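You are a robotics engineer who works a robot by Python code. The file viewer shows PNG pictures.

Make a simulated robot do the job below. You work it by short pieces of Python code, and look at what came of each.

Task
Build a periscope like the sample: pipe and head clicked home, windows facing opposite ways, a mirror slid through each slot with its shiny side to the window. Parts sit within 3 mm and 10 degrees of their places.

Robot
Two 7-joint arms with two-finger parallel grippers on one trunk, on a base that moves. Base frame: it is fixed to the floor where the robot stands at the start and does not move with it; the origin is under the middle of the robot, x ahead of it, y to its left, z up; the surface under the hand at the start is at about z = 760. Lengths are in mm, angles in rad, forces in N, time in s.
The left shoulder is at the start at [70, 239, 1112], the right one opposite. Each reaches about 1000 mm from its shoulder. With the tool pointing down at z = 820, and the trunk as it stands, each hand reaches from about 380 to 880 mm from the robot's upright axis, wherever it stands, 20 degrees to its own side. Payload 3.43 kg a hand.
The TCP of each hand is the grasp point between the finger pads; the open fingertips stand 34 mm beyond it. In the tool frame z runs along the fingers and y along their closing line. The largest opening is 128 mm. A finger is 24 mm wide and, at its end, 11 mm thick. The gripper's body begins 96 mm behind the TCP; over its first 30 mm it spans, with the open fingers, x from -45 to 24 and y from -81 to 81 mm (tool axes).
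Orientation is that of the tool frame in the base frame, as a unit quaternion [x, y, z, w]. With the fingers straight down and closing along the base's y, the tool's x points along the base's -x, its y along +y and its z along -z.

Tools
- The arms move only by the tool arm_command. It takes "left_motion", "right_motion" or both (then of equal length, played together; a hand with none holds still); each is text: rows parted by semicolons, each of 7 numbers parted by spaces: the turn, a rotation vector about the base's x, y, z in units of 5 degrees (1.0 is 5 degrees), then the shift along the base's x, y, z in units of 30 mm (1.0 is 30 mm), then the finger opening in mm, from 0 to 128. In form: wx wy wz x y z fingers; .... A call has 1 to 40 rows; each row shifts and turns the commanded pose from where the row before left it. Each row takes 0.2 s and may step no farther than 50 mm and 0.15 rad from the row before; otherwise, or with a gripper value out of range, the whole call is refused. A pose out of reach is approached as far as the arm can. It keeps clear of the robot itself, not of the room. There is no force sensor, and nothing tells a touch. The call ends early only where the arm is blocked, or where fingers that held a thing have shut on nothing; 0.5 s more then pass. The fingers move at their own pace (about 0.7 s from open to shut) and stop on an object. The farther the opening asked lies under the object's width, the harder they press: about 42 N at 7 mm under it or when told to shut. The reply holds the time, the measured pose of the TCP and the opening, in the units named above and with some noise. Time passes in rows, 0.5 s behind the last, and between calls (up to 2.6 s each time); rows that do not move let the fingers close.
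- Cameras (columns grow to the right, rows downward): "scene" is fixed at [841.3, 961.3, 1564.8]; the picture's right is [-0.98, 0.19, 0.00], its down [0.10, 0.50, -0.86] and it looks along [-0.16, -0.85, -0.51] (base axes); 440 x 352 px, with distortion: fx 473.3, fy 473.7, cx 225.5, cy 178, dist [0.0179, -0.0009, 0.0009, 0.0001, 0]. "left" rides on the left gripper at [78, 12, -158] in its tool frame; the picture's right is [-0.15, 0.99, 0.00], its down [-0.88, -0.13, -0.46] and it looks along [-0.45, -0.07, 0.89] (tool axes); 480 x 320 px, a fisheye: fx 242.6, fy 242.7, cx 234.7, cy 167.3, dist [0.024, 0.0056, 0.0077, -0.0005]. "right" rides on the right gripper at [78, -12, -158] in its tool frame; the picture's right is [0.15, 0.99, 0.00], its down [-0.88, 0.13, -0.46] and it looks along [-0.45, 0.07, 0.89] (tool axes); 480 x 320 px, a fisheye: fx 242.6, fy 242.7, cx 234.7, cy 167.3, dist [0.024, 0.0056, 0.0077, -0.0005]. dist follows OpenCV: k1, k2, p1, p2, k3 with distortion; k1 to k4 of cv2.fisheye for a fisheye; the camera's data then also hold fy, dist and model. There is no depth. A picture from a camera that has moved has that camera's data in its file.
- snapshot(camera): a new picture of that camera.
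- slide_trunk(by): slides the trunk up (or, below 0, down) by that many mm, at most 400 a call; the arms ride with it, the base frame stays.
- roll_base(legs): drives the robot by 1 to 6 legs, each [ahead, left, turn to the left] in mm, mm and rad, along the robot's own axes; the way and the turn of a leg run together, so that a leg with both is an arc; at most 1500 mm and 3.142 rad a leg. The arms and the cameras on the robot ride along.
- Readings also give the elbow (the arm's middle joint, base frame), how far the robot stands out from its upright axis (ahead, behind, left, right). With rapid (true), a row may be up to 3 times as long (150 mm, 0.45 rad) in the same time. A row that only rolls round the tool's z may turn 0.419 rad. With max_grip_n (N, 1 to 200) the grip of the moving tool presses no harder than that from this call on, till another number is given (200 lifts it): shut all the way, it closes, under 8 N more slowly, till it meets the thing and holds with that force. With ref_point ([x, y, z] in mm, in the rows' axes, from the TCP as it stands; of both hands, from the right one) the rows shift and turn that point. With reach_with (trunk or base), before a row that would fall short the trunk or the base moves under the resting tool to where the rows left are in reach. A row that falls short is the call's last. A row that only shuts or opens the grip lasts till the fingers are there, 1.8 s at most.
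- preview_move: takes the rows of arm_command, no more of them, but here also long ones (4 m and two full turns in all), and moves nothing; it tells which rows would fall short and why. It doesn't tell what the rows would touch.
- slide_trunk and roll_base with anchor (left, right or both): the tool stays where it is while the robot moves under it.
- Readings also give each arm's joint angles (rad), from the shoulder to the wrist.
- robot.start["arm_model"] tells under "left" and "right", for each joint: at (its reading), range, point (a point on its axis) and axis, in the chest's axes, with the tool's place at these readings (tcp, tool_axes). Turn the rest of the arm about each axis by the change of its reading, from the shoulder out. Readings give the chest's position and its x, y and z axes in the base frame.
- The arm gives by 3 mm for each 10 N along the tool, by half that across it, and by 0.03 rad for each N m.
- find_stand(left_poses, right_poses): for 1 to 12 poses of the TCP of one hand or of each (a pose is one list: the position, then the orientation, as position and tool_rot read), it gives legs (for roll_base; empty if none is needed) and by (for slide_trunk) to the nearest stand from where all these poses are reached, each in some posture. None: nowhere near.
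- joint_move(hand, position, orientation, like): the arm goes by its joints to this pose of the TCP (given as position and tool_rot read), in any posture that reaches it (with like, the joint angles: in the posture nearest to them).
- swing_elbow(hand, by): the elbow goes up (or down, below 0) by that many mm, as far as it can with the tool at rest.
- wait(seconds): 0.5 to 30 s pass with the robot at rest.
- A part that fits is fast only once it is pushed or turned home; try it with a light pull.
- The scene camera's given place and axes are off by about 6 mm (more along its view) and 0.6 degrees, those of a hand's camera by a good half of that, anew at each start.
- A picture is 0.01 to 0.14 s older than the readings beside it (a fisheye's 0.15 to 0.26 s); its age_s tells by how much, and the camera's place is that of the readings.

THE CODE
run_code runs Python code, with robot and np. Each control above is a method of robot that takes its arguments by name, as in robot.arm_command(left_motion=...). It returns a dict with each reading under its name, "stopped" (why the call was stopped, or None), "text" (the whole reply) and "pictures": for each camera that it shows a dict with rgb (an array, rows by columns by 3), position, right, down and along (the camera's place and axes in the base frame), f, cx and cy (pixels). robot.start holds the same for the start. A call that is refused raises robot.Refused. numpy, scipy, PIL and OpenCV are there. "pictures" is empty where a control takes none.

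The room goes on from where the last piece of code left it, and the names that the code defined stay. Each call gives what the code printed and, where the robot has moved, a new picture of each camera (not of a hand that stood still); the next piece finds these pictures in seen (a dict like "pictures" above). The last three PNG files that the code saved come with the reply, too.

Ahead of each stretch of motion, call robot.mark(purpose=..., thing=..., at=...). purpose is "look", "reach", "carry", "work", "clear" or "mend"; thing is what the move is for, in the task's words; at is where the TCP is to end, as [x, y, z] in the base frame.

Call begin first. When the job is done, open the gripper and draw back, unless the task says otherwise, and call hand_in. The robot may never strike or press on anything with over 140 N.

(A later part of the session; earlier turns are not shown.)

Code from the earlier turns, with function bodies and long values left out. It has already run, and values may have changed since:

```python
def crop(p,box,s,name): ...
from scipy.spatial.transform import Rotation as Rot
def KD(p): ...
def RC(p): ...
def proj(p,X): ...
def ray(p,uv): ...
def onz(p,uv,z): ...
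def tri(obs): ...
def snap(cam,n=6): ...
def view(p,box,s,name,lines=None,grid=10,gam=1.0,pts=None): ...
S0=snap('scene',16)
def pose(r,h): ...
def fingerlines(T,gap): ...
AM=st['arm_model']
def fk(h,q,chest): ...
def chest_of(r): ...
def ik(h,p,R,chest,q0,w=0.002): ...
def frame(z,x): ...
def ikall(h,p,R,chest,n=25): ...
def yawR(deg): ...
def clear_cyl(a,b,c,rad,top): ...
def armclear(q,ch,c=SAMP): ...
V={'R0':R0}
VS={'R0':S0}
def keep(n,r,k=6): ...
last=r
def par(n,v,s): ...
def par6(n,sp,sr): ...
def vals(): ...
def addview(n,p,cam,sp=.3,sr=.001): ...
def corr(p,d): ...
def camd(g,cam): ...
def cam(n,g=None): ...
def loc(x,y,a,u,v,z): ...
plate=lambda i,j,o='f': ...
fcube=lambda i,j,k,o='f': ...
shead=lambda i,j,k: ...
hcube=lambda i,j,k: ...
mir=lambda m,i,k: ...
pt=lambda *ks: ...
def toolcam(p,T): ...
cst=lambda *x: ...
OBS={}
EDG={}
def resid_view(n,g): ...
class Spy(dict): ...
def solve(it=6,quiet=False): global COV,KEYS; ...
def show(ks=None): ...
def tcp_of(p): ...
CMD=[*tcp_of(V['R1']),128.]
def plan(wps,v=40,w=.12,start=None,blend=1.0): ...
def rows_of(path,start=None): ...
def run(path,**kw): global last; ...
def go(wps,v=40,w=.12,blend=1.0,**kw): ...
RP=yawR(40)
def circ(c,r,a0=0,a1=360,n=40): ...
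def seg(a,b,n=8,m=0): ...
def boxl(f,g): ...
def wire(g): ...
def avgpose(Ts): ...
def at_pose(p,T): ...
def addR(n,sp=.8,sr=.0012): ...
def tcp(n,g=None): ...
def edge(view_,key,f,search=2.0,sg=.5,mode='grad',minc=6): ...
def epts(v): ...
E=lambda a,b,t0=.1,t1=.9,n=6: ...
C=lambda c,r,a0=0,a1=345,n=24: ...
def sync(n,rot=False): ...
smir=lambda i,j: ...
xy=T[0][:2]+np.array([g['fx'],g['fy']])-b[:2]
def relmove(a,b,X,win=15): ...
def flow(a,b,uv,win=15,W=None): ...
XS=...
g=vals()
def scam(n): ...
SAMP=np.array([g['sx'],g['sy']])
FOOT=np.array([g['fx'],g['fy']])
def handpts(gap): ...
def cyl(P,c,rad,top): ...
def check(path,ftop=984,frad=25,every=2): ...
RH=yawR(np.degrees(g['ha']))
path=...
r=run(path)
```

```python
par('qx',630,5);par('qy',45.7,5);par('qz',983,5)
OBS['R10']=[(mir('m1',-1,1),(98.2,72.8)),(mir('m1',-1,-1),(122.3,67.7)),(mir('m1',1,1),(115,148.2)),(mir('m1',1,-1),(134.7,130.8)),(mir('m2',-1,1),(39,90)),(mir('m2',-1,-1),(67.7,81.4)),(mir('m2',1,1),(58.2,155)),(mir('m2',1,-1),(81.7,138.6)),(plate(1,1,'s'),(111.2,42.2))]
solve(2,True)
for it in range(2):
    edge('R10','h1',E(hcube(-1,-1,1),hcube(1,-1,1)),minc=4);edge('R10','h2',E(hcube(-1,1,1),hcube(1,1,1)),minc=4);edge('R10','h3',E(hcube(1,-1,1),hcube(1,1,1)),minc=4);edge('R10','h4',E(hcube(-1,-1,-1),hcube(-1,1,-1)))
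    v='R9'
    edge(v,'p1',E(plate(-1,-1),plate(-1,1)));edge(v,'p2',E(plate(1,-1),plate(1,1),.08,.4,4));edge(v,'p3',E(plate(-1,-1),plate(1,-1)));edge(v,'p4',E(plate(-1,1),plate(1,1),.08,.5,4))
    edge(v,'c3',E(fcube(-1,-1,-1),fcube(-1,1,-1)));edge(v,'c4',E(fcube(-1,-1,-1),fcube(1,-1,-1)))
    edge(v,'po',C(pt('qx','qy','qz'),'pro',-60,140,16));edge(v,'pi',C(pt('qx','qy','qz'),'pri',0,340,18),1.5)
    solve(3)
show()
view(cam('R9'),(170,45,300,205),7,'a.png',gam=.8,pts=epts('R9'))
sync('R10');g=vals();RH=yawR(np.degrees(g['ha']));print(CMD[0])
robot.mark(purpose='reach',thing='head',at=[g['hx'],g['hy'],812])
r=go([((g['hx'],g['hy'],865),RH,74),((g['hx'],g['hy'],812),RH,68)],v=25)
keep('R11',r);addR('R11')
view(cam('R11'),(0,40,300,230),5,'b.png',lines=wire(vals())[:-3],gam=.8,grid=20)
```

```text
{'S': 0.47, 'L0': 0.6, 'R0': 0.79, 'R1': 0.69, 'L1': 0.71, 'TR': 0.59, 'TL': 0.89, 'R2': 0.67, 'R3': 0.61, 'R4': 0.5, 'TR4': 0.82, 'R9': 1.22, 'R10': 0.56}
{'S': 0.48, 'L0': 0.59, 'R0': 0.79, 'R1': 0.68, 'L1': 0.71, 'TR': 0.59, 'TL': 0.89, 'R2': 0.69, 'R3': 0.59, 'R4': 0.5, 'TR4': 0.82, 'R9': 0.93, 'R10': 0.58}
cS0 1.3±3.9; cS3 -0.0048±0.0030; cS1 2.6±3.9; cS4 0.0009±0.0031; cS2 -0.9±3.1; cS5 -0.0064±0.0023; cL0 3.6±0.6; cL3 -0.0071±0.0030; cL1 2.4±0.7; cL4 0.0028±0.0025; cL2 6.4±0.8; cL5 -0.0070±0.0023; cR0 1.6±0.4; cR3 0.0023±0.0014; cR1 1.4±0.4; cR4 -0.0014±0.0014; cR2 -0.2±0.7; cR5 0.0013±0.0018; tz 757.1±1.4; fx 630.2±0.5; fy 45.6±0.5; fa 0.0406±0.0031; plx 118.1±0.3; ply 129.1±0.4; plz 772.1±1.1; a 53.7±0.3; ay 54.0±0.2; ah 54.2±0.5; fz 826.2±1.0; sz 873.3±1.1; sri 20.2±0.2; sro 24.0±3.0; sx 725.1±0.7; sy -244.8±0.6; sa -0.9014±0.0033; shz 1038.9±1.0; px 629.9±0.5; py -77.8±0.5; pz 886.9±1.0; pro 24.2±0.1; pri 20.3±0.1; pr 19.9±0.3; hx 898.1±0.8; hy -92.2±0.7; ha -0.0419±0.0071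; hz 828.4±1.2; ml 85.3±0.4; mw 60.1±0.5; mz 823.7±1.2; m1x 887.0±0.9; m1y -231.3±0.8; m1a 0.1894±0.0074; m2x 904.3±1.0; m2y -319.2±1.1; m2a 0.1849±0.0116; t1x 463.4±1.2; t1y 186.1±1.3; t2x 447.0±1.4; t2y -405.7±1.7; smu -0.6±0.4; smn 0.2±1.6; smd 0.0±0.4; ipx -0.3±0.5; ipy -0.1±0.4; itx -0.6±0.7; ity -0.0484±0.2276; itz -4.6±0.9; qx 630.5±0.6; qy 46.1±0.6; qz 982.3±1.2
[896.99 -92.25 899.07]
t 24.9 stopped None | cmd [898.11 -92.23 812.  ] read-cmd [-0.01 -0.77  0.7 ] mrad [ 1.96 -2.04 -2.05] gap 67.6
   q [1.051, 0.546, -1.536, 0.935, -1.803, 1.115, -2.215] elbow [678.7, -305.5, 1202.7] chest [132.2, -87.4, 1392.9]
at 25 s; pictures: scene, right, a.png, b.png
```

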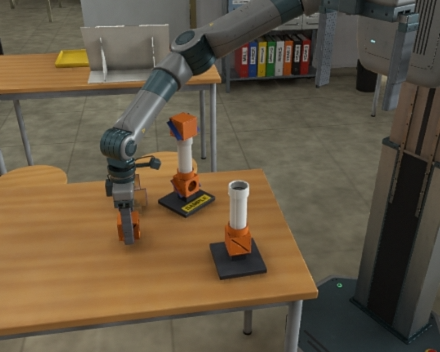

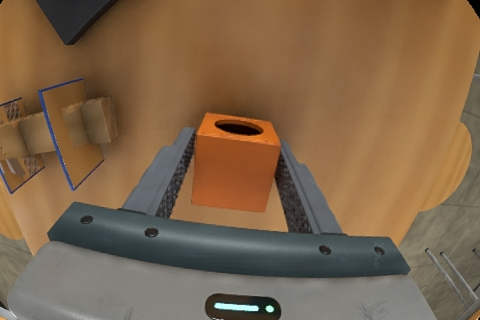

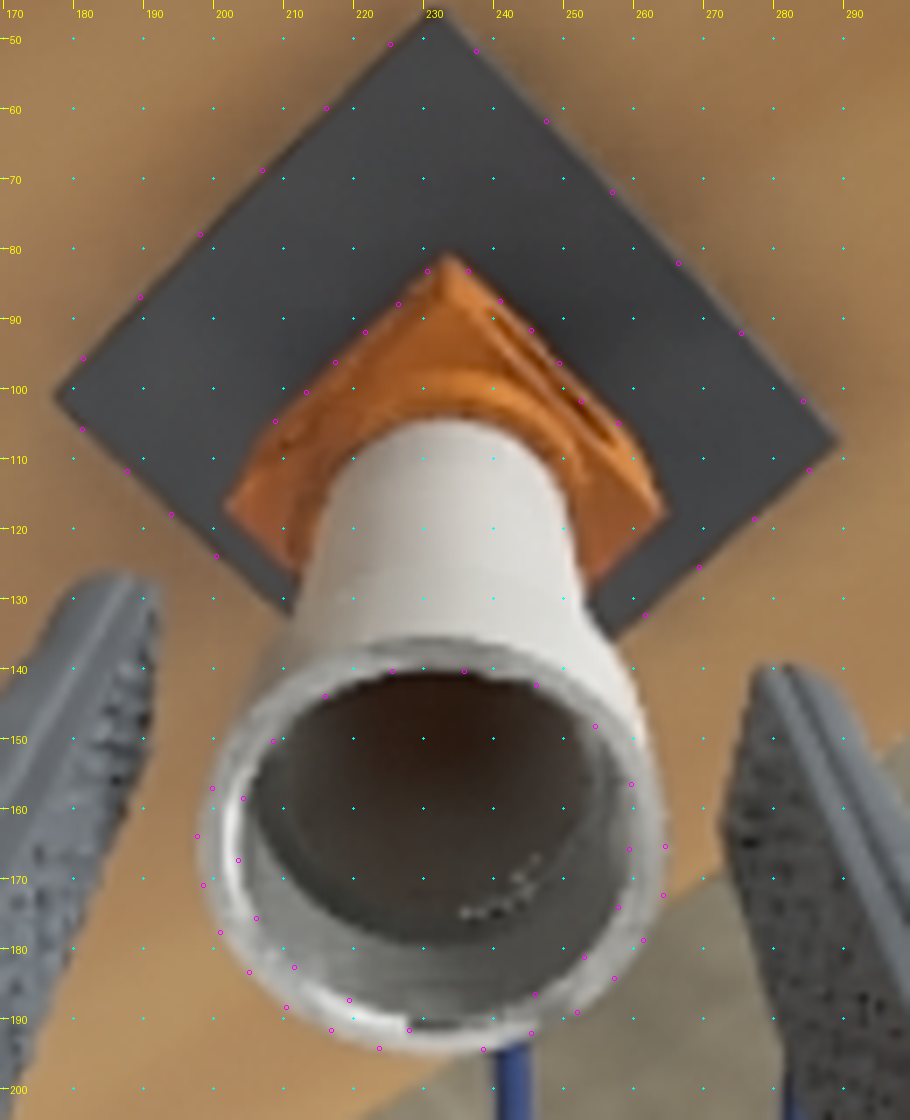

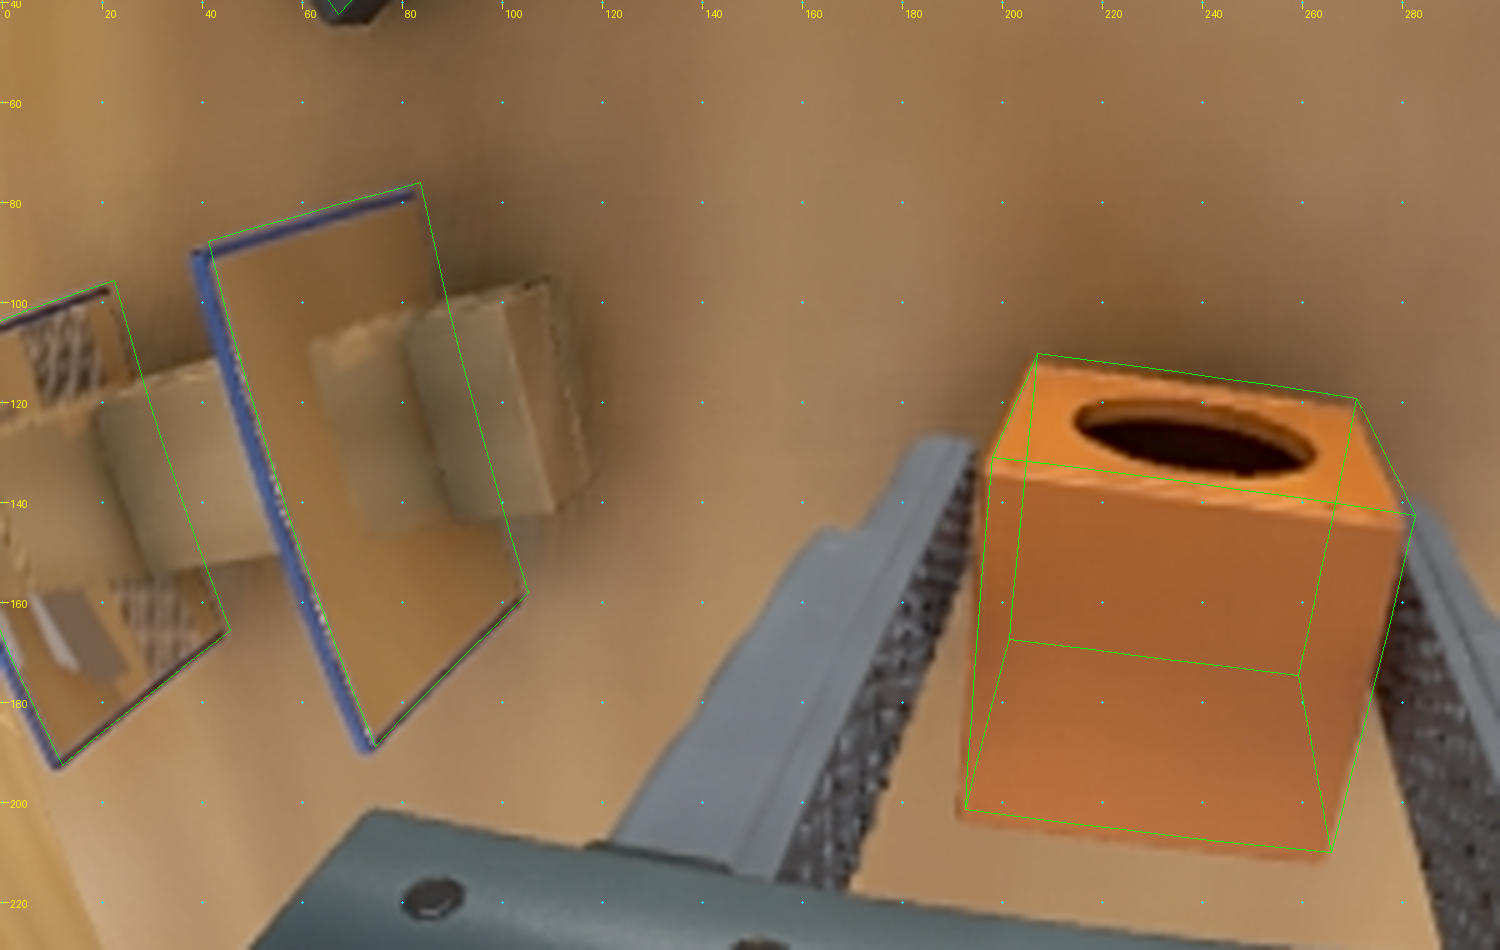

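```python
OBS['R11']=[(mir('m1',-1,1),(39.2,89.8)),(mir('m1',-1,-1),(82.6,77.7)),(mir('m1',1,1),(73.4,190.6)),(mir('m1',1,-1),(104.8,159)),(mir('m2',-1,-1),(21.3,97.3)),(mir('m2',1,1),(10.8,193.7)),(mir('m2',1,-1),(44.8,167)),(hcube(-1,-1,-1),(206.2,112)),(hcube(1,-1,1),(190.5,203.5)),(hcube(1,1,1),(265,212))]
solve(2,True)
for it in range(2):
    v='R11'
    edge(v,'h1',E(hcube(-1,-1,1),hcube(1,-1,1),.3,.9),minc=4);edge(v,'h2',E(hcube(-1,1,1),hcube(1,1,1)),minc=4);edge(v,'h3',E(hcube(1,-1,1),hcube(1,1,1)),minc=4);edge(v,'h4',E(hcube(-1,-1,-1),hcube(-1,1,-1)))
    edge(v,'h5',E(hcube(-1,-1,-1),hcube(-1,-1,1),n=4));edge(v,'h6',E(hcube(-1,1,-1),hcube(-1,1,1),n=4))
    solve(3)
show('hx hy ha hz a ay ah tz ml mw mz m1x m1y m1a m2x m2y m2a qx qy qz fx fy')
g=vals();T=tcp('R11');print(T[0],T[1].T@(pt('hx','hy','hz')(g)-T[0]))
view(cam('R11'),(180,100,300,220),9,'b.png',lines=wire(vals())[:-3],gam=.8,pts=epts('R11'))
sync('R11')
ph=np.array([g['hx'],g['hy'],812]);ya=np.degrees(g['fa'])-180;RH2=yawR(ya)
zt=812+(g['qz']-g['tz'])
def headpath(): return plan([(ph+[0,0,70],RH,40),((850,-40,1000),yawR(-60),40),((740,25,1075),yawR(-135),40),((g['qx'],g['qy'],1075),RH2,40),((g['qx'],g['qy'],zt+14),RH2,40)],v=35,w=.14,blend=.7)
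check(headpath())
```

```text
{'S': 0.46, 'L0': 0.58, 'R0': 0.79, 'R1': 0.67, 'L1': 0.7, 'TR': 0.62, 'TL': 0.89, 'R2': 0.69, 'R3': 0.59, 'R4': 0.52, 'TR4': 0.82, 'R9': 0.95, 'R10': 0.6, 'R11': 0.64}
{'S': 0.46, 'L0': 0.59, 'R0': 0.79, 'R1': 0.67, 'L1': 0.7, 'TR': 0.62, 'TL': 0.89, 'R2': 0.69, 'R3': 0.59, 'R4': 0.51, 'TR4': 0.82, 'R9': 0.94, 'R10': 0.6, 'R11': 0.52}
hx 898.4±0.7; hy -92.6±0.5; ha -0.0442±0.0042; hz 829.0±1.0; a 53.6±0.2; ay 54.0±0.2; ah 54.3±0.4; tz 757.2±1.4; ml 85.3±0.4; mw 60.2±0.4; mz 824.1±1.0; m1x 887.1±0.7; m1y -231.7±0.7; m1a 0.1912±0.0058; m2x 904.5±0.8; m2y -319.8±1.0; m2a 0.1841±0.0093; qx 630.6±0.6; qy 46.0±0.6; qz 982.4±1.2; fx 630.4±0.5; fy 45.4±0.5
[897.22 -92.58 811.49] [ -1.2    0.08 -17.48]
0 [897. -93. 827.] err 0.0 margin 0.79 elbow [ 682. -307. 1210.] forearm axis to sample/own 100 283 hand 89 183
2 [896. -91. 882.] err 0.0 margin 0.78 elbow [ 692. -331. 1240.] forearm axis to sample/own 139 305 hand 92 186
4 [884. -77. 916.] err 0.0 margin 0.72 elbow [ 696. -339. 1253.] forearm axis to sample/own 162 307 hand 98 177
6 [871. -63. 948.] err 0.0 margin 0.65 elbow [ 699. -343. 1264.] forearm axis to sample/own 184 312 hand 101 177
8 [858. -49. 979.] err 0.0 margin 0.59 elbow [ 702. -343. 1275.] forearm axis to sample/own 206 320 hand 104 186
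10 [ 842.  -35. 1005.] err 0.0 margin 0.53 elbow [ 704. -341. 1282.] forearm axis to sample/own 223 327 hand 115 171
12 [ 819.  -22. 1021.] err 0.0 margin 0.49 elbow [ 705. -339. 1282.] forearm axis to sample/own 230 324 hand 139 143
14 [ 797.   -9. 1036.] err 0.0 margin 0.44 elbow [ 705. -334. 1282.] forearm axis to sample/own 238 325 hand 174 119
16 [ 774.    5. 1052.] err 0.0 margin 0.39 elbow [ 706. -326. 1282.] forearm axis to sample/own 242 328 hand 188 98
18 [ 751.   18. 1067.] err 0.0 margin 0.35 elbow [ 707. -316. 1281.] forearm axis to sample/own 242 334 hand 185 82
20 [ 720.   29. 1075.] err 0.0 margin 0.3 elbow [ 706. -307. 1275.] forearm axis to sample/own 235 332 hand 185 67
22 [ 681.   36. 1075.] err 0.0 margin 0.27 elbow [ 703. -297. 1262.] forearm axis to sample/own 222 324 hand 196 57
24 [ 642.   44. 1074.] err 0.0 margin 0.22 elbow [ 699. -283. 1248.] forearm axis to sample/own 207 316 hand 211 56
26 [ 631.   46. 1051.] err 0.0 margin 0.24 elbow [ 693. -282. 1231.] forearm axis to sample/own 191 294 hand 201 33
[ 1.12  0.5  -1.29  1.99 -1.91  1.77  1.81] every row is in reach
at 25 s; pictures: scene, b.png
```

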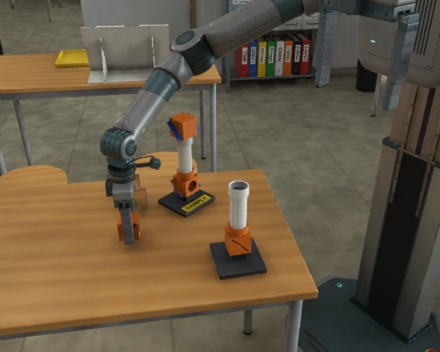

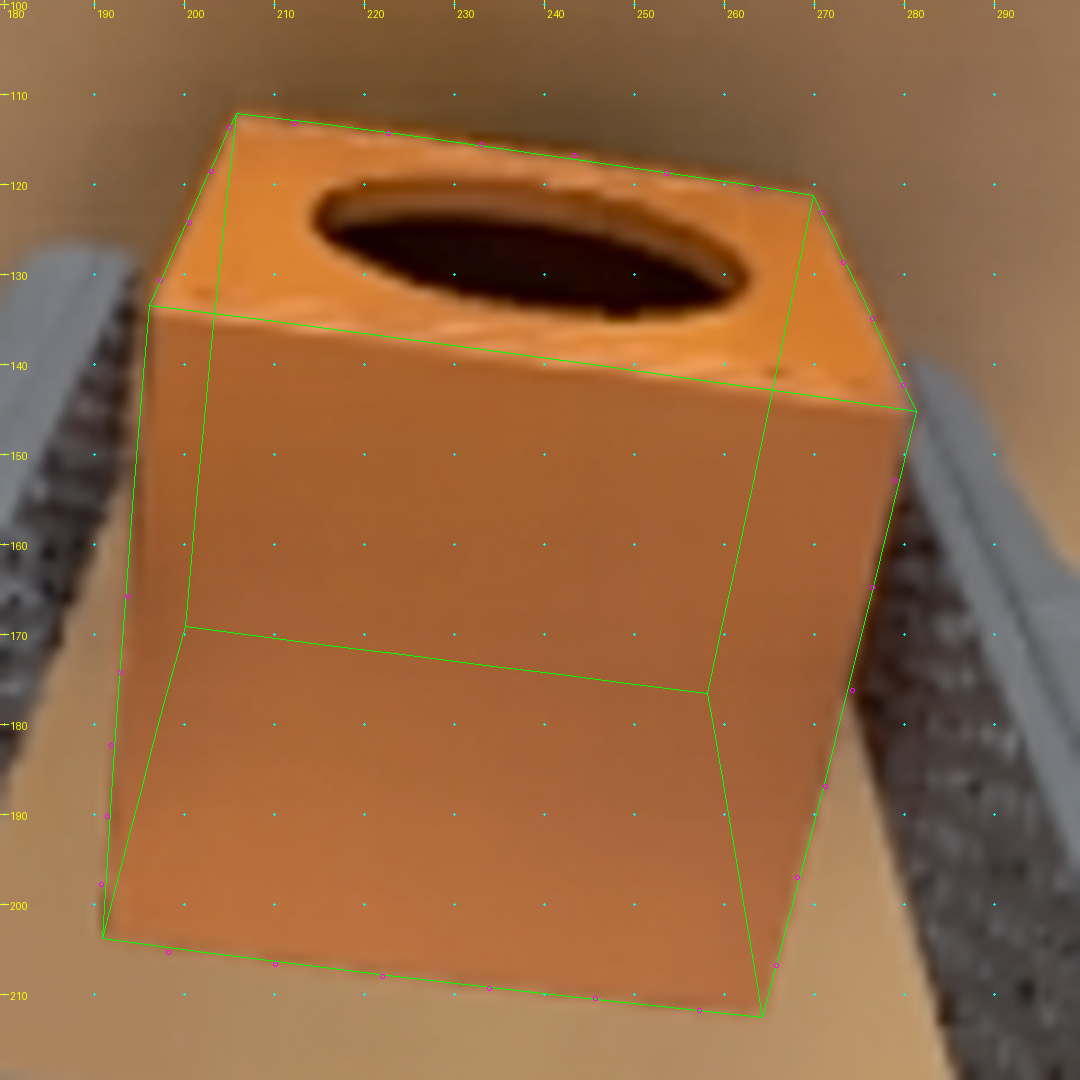

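```python
r=run([(ph,RH,61),(ph,RH,42)])
if 49<r['right_finger_gap']<57:
    robot.mark(purpose='carry',thing='head',at=[g['qx'],g['qy'],zt+18])
    r=go([(ph+[0,0,40],RH,42),((860,-45,985),yawR(-62),42),((750,20,1072),yawR(-130),42),((g['qx'],g['qy'],1072),RH2,42),((g['qx'],g['qy'],zt+18),RH2,42)],v=35,w=.14,blend=.9)
    keep('R12',r);addR('R12');print(tcp('R12')[0],tcp_of(V['R12'])[0])
    W=wire(g)[:12]+wire(g)[48:-5]+[circ(pt('qx','qy','qz')(g),g[k]) for k in('pri','pro')]
    view(cam('R12'),(170,45,310,220),7,'a.png',lines=W,gam=.8)
    view(cam('R12'),(195,65,285,135),12,'b.png',gam=.8)
    view(VS['R12'],(195,120,275,285),7,'c.png')
```

```text
t 26.1 stopped None | cmd [898.42 -92.59 812.  ] read-cmd [ 1.58  0.09 -0.2 ] mrad [ 2.   -0.04 -2.05] gap 53.4
   q [1.052, 0.543, -1.534, 0.929, -1.801, 1.117, -2.22] elbow [676.6, -307.2, 1202.9] chest [132.3, -87.3, 1392.8]
t 32.1 stopped None | cmd [ 630.58   46.04 1055.12] read-cmd [-0.98  2.06 -0.32] mrad [-4.08  3.92  3.81] gap 53.4
   q [1.201, 0.515, -1.381, 2.005, -1.862, 1.705, 1.845] elbow [700.4, -282.0, 1259.7] chest [131.7, -86.8, 1392.9]
[ 630.41   48.36 1055.26] [ 631.22   48.61 1055.72]
at 32 s; pictures: scene, right, a.png, b.png, c.png
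```

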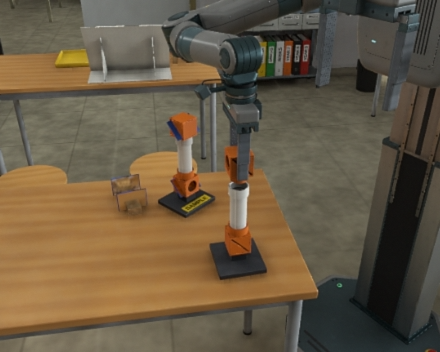

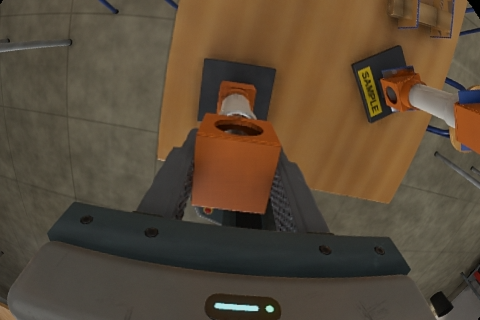

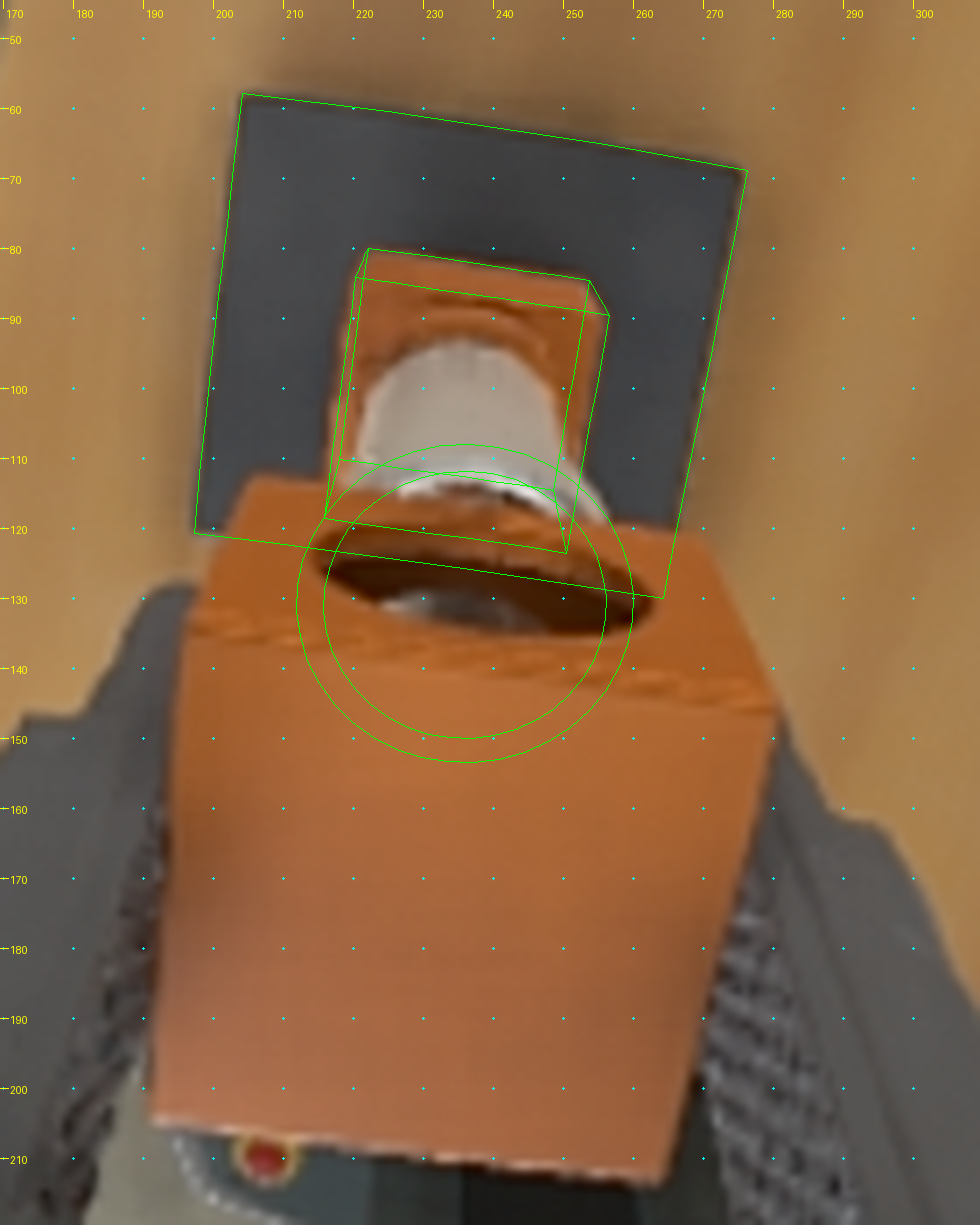

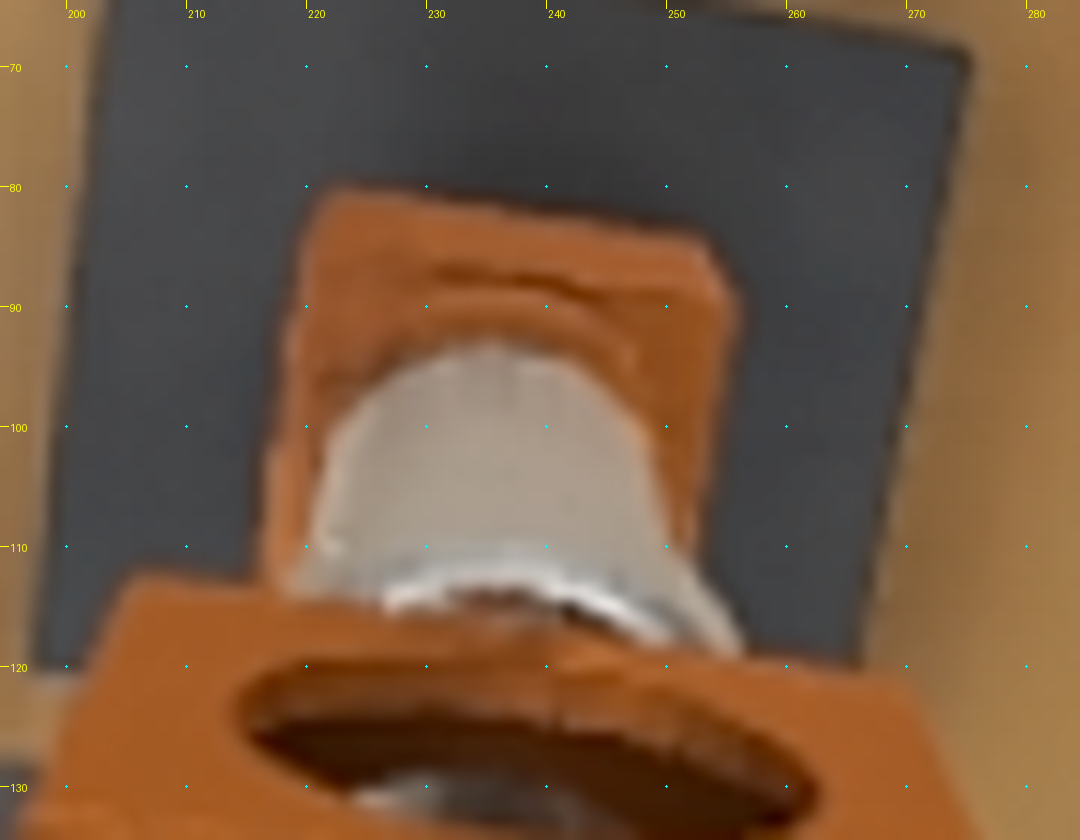

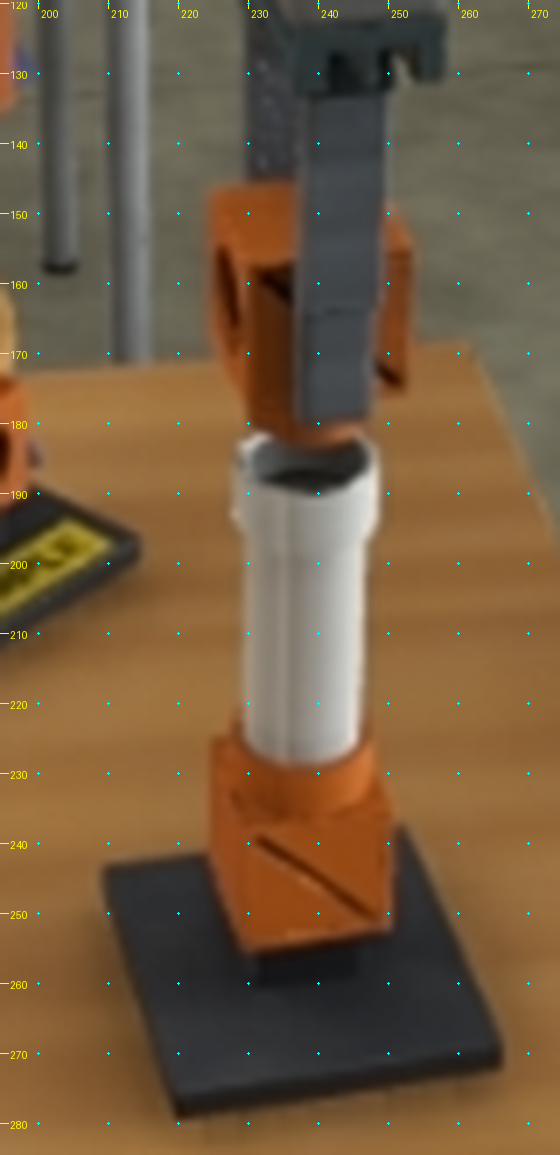

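```python
par('ihx',-1,2);par('ihy',0,.3);par('ihz',-17.3,.7);par('iha',0,.005)
ihc=lambda i,j,k:(lambda g:loc(g['ihx'],g['ihy'],g['iha'],-i*g['a']/2,j*g['ay']/2,g['ihz']+(1-k)*g['ah']/2))
for it in range(2):
    v='TR12'
    edge(v,'h1',E(ihc(-1,-1,1),ihc(1,-1,1),.1,.7),minc=4);edge(v,'h2',E(ihc(-1,1,1),ihc(1,1,1)),minc=4);edge(v,'h3',E(ihc(1,-1,1),ihc(1,1,1)),minc=4);edge(v,'h4',E(ihc(-1,-1,-1),ihc(-1,1,-1),.04,.12,2));edge(v,'h4b',E(ihc(-1,-1,-1),ihc(-1,1,-1),.84,.9,2))
    edge(v,'h5',E(ihc(-1,-1,-1),ihc(-1,-1,1),n=4));edge(v,'h6',E(ihc(-1,1,-1),ihc(-1,1,1),n=4))
    v='R12'
    edge(v,'p2',E(plate(1,-1),plate(1,1)));edge(v,'p3',E(plate(-1,-1),plate(1,-1)));edge(v,'p4',E(plate(-1,1),plate(1,1),.25,.9))
    edge(v,'c1',E(fcube(1,-1,-1),fcube(1,1,-1)));edge(v,'c2',E(fcube(1,-1,1),fcube(-1,-1,1),.1,.6,4));edge(v,'c3',E(fcube(1,1,1),fcube(-1,1,1),.1,.5,4))
    solve(3)
show('ihx ihy ihz iha qx qy qz fx fy fa cR0 cR1 cR2 cR3 cR4 cR5')
g=vals();T=tcp('R12');b=T[0]+T[1]@[g['ihx'],g['ihy'],g['ihz']+72];print(T[0],b,Rot.from_matrix(T[1]@yawR(np.degrees(g['fa'])-180).T).as_rotvec()*1e3)
view(cam('R12'),(195,65,285,135),12,'a.png',gam=.8,lines=[circ((b[0],b[1],g['qz']),g[k]) for k in('pri','pro')],pts=epts('R12'))
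view(cam('R12'),(340,0,480,165),7,'b.png',gam=.7,lines=wire(g))
view(scam('R12'),(210,135,270,215),12,'c.png',lines=[circ((g['qx'],g['qy'],g['qz']),g['pro']),circ(b,19.9)]+[l@T[1].T+T[0] for l in boxl(ihc,g)])
```

```text
{'S': 0.46, 'L0': 0.59, 'R0': 0.79, 'R1': 0.68, 'L1': 0.7, 'TR': 0.6, 'TL': 0.88, 'R2': 0.69, 'R3': 0.59, 'R4': 0.51, 'TR4': 0.83, 'R9': 0.94, 'R10': 0.59, 'R11': 0.54, 'R12': 0.56, 'TR12': 0.88}
{'S': 0.47, 'L0': 0.6, 'R0': 0.79, 'R1': 0.69, 'L1': 0.7, 'TR': 0.61, 'TL': 0.87, 'R2': 0.69, 'R3': 0.6, 'R4': 0.51, 'TR4': 0.83, 'R9': 0.93, 'R10': 0.59, 'R11': 0.55, 'R12': 0.55, 'TR12': 0.83}
ihx -1.5±0.4; ihy 0.0076±0.1848; ihz -17.8±0.5; iha -0.0022±0.0038; qx 630.6±0.6; qy 46.3±0.6; qz 981.9±1.2; fx 630.5±0.4; fy 45.7±0.4; fa 0.0393±0.0028; cR0 1.8±0.3; cR1 1.2±0.4; cR2 0.2±0.6; cR3 0.0020±0.0012; cR4 -0.0021±0.0013; cR5 0.0019±0.0016
[ 630.53   48.02 1054.94] [ 628.82   47.75 1000.71] [-3.67  3.09  4.03]
at 32 s; pictures: a.png, b.png, c.png
```

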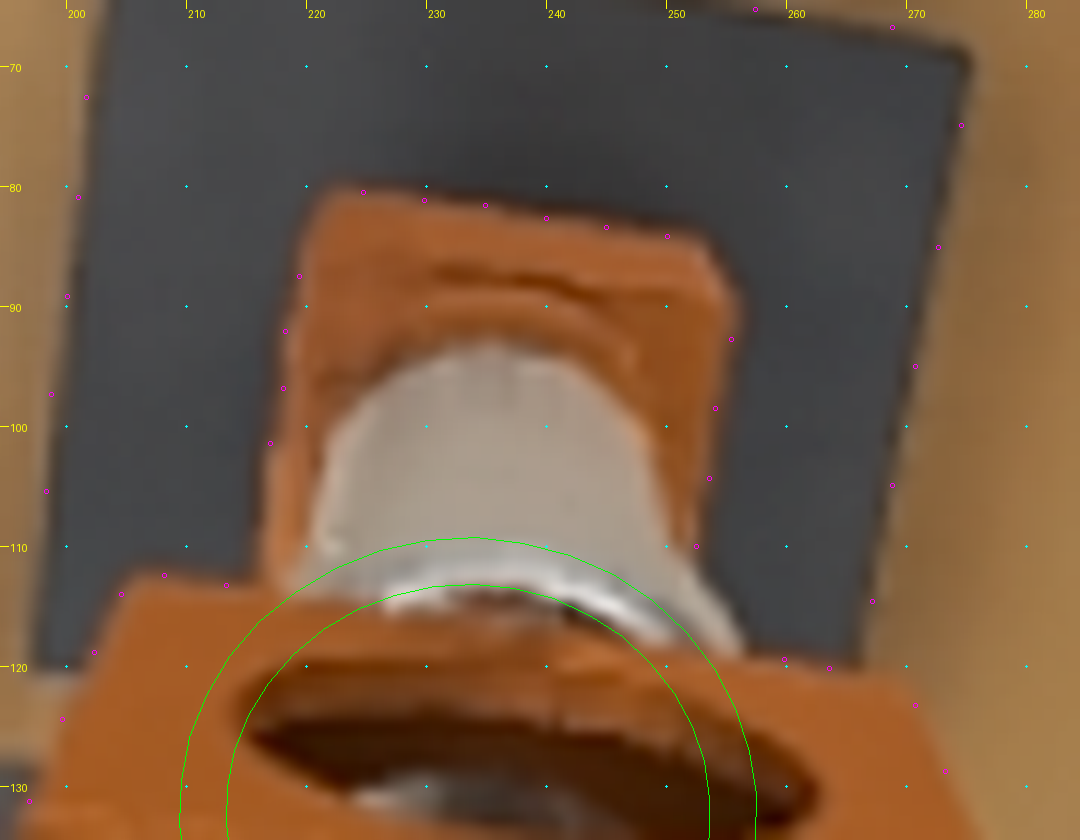

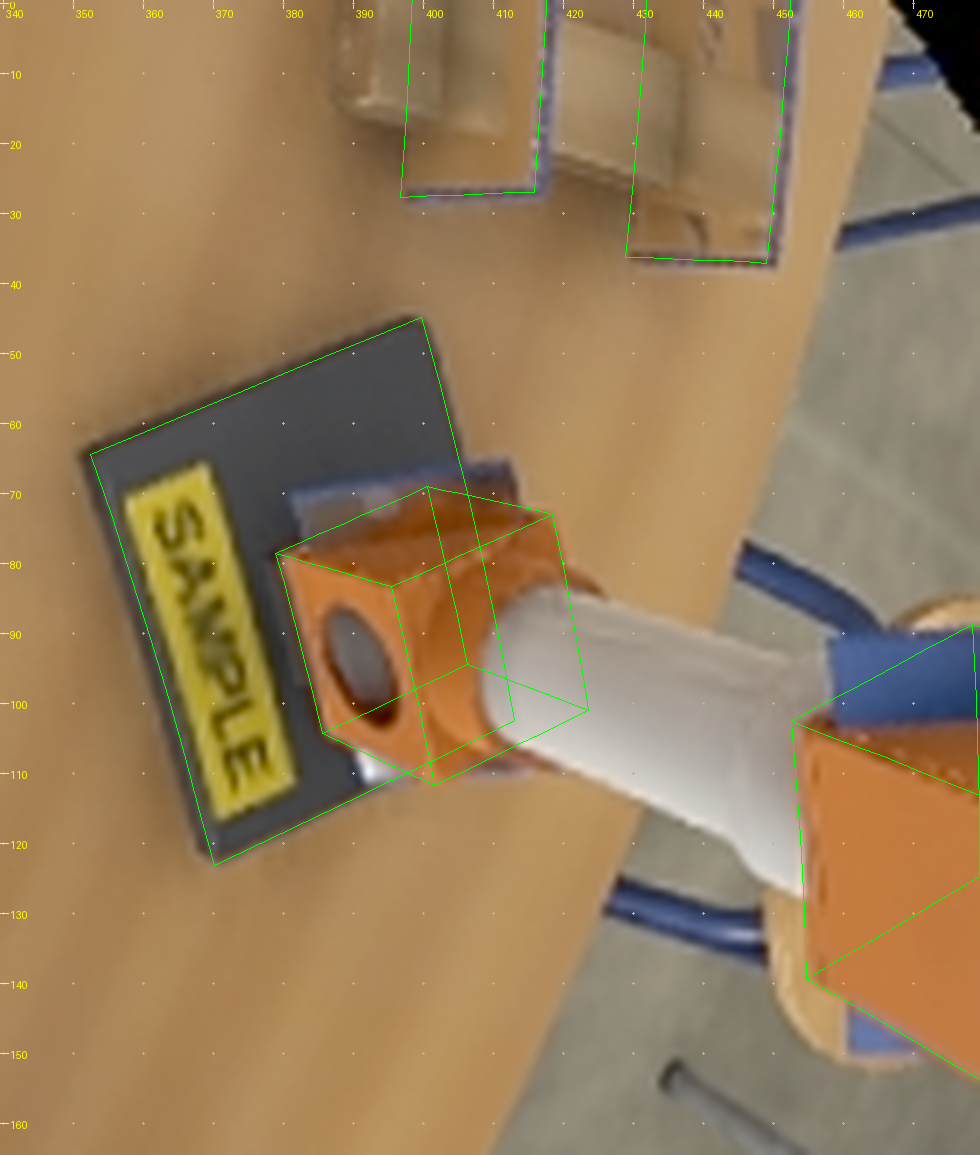

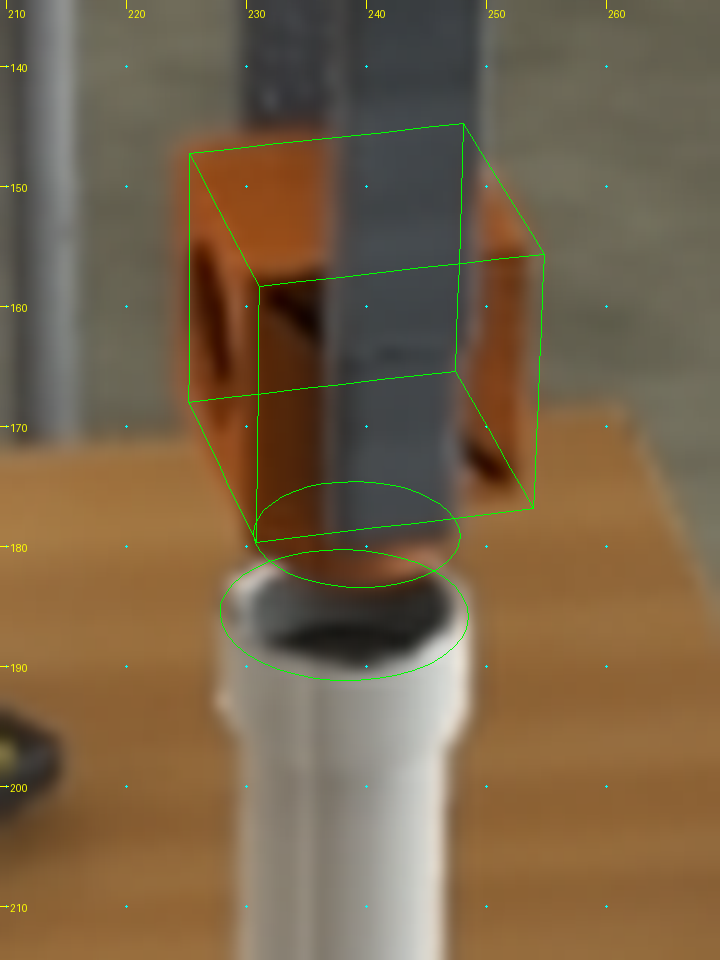

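```python
OBS['R12']=[(mir('m1',-1,1),(417,27.8)),(mir('m2',-1,1),(450,37.4)),(plate(1,1,'s'),(399.8,44.6)),(plate(-1,1,'s'),(352.4,64.2)),(plate(-1,-1,'s'),(370.2,123)),(fcube(-1,1,-1,'s'),(379,78.4)),(fcube(-1,-1,-1,'s'),(385.6,104.3)),(fcube(1,1,1,'s'),(418.6,72.7)),(shead(-1,1,-1),(452.7,102.7)),(shead(-1,-1,-1),(454.8,140.2)),(smir(1,1),(412.5,65)),(smir(-1,1),(380.8,69.6))]
def inworld(n,f):
    def h(g):
        T=tcp(n,g); return f(g)@T[1].T+T[0]
    return h
for n in('R10','R12'):
    p=dict(S0);p['rgb']=VS[n]['rgb'];addview('S'+n,p,'cS')
hw=lambda i,j,k:inworld('R12',ihc(i,j,k))
for it in range(2):
    edge('SR12','a',E(hw(-1,1,1),hw(-1,1,-1),n=5),1.5,.35,minc=4);edge('SR12','b',E(hw(1,-1,1),hw(1,-1,-1),.1,.6,n=4),1.5,.35,minc=4);edge('SR12','c',E(hw(-1,1,1),hw(1,1,1),.1,.4,n=3),1.5,.35,minc=4)
    edge('SR10','pi',C(pt('qx','qy','qz'),'pri',0,330,12),1.2,.4)
    edge('R12','pi',C(pt('qx','qy','qz'),'pri',-25,15,5),2,.5)
    edge('R12','po',C(pt('qx','qy','qz'),'pro',-50,-42,2),1.5,.5)
    solve(3)
show('ihx ihy ihz iha qx qy qz fx fy fa fz tz cR0 cR1 cR2 cR3 cR4 cR5')
g=vals();T=tcp('R12');b=T[0]+T[1]@[g['ihx'],g['ihy'],g['ihz']+72];print(T[0],b)
view(cam('R12'),(210,95,265,125),20,'a.png',gam=1.2,lines=[circ((g['qx'],g['qy'],g['qz']),g[k]) for k in('pri','pro')]+[circ((g['qx'],g['qy'],g['qz']-22),24.2)],pts=epts('R12'))
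view(cam('SR10'),(215,170,260,215),18,'b.png',lines=[circ((g['qx'],g['qy'],g['qz']),g[k]) for k in('pri','pro')],pts=epts('SR10'))
view(cam('SR12'),(210,135,270,215),12,'c.png',lines=[circ((g['qx'],g['qy'],g['qz']),g['pro']),circ(b,19.9)]+[l@T[1].T+T[0] for l in boxl(ihc,g)],pts=epts('SR12'))
```

```text
{'S': 0.45, 'L0': 0.6, 'R0': 0.79, 'R1': 0.68, 'L1': 0.69, 'TR': 0.65, 'TL': 0.87, 'R2': 0.72, 'R3': 0.6, 'R4': 0.53, 'TR4': 0.83, 'R9': 0.95, 'R10': 0.6, 'R11': 0.55, 'R12': 0.81, 'TR12': 0.87, 'SR10': 1.01, 'SR12': 1.99}
{'S': 0.46, 'L0': 0.59, 'R0': 0.79, 'R1': 0.68, 'L1': 0.68, 'TR': 0.68, 'TL': 0.87, 'R2': 0.71, 'R3': 0.61, 'R4': 0.54, 'TR4': 0.84, 'R9': 0.96, 'R10': 0.6, 'R11': 0.54, 'R12': 0.69, 'TR12': 0.9, 'SR10': 1.02, 'SR12': 1.87}
ihx -1.1±0.3; ihy 0.0654±0.1824; ihz -18.2±0.5; iha -0.0006±0.0037; qx 629.8±0.4; qy 46.1±0.5; qz 982.0±0.7; fx 630.6±0.4; fy 45.7±0.4; fa 0.0400±0.0028; fz 825.4±0.8; tz 756.5±1.3; cR0 2.1±0.3; cR1 0.6±0.3; cR2 0.3±0.6; cR3 0.0002±0.0011; cR4 -0.0033±0.0011; cR5 0.0010±0.0016
[ 631.15   47.84 1055.05] [ 629.87   47.55 1001.23]
at 32 s; pictures: a.png, b.png, c.png
```

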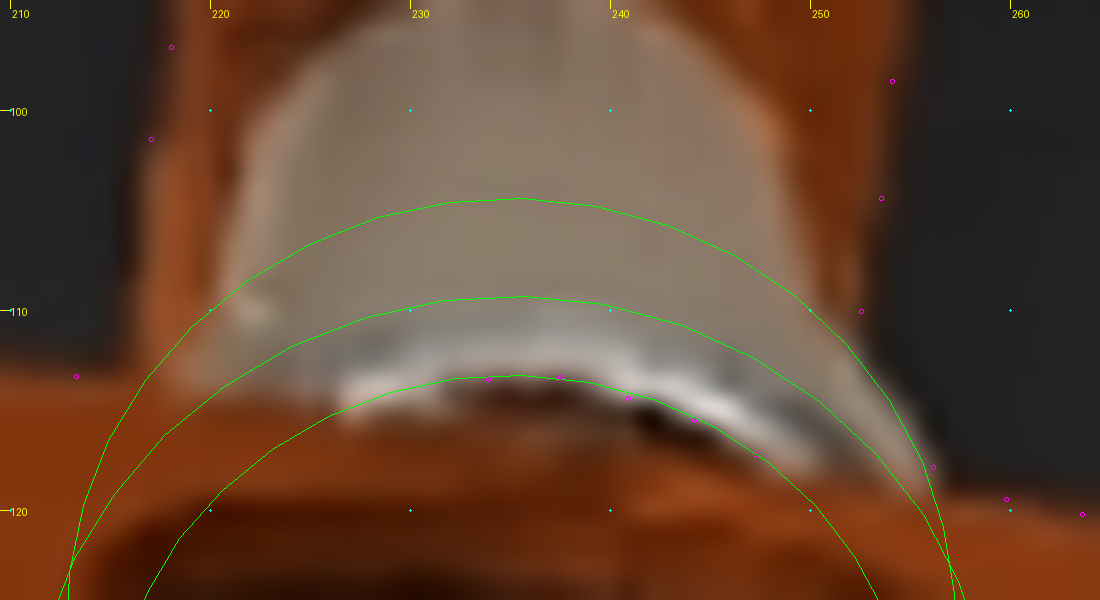

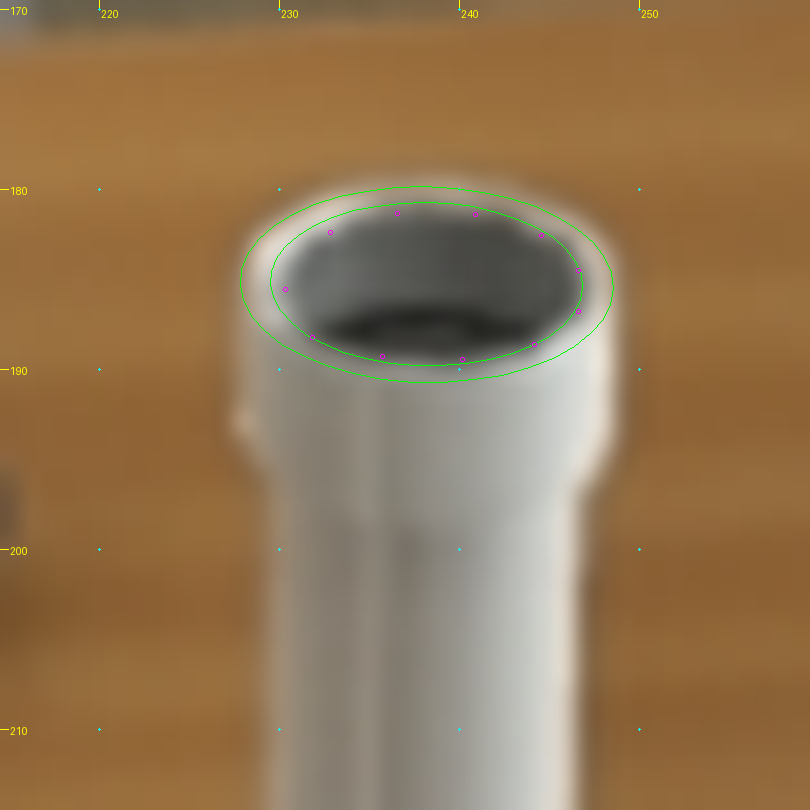

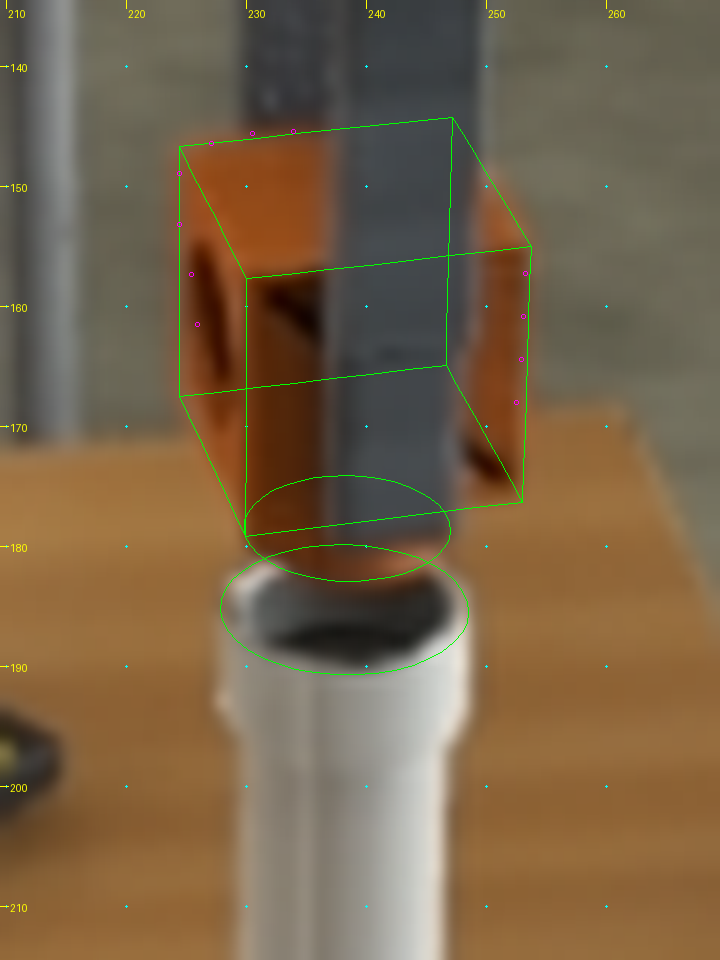

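```python
EDG.pop('SR12a');EDG.pop('SR10pi');solve(3,True);show('qx qy qz shz fx fy ihx ihz')
g=vals();T=tcp('R12');b=T[0]+T[1]@[g['ihx'],g['ihy'],g['ihz']+72];print(b)
sync('R12');xy=T[0][:2]+np.array([g['qx'],g['qy']])-b[:2];zs=g['shz']+g['ihz'];print(xy,zs)
robot.mark(purpose='carry',thing='head',at=[*xy,zs])
r=run([(np.r_[xy,z],RH2,42) for z in(1049,1043,1038,1034,1030,1025,zs)])
keep('R13',r);addR('R13');print(tcp('R13')[0],tcp_of(V['R13'])[0])
XS=[f(g) for f in(plate(1,-1),plate(1,1),fcube(1,-1,-1),fcube(1,1,-1),mir('m1',-1,1),plate(1,1,'s'),plate(-1,1,'s'),plate(-1,-1,'s'),pt('t2x','t2y','tz'))]
print(relmove('R12','R13',XS));print(flow('R12','R13',[(216,124),(261,130),(263,212)]))
view(scam('R13'),(160,105,280,260),7,'c.png')
```

```text
qx 629.9±0.4; qy 45.9±0.5; qz 982.8±0.9; shz 1038.3±0.8; fx 630.6±0.4; fy 45.8±0.4; ihx -1.1±0.3; ihz -18.1±0.5
[ 629.76   47.68 1000.93]
[631.25  46.15] 1020.2003641466387
t 34.0 stopped None | cmd [ 631.25   46.15 1020.2 ] read-cmd [ 0.35 -0.55  0.5 ] mrad [-4.08  3.92  3.81] gap 53.4
   q [1.152, 0.518, -1.41, 1.983, -1.925, 1.665, 1.822] elbow [693.6, -287.6, 1242.2] chest [131.8, -86.9, 1392.9]
[ 631.15   45.52 1021.1 ] [ 630.7    45.45 1021.5 ]
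(array([  0.09,  -3.18, -30.46]), array([ 2.56, -1.12, -0.81]), 0.5)
[[0.04 0.04]
 [0.02 0.02]
 [0.02 0.05]]
at 34 s; pictures: scene, right, c.png
```

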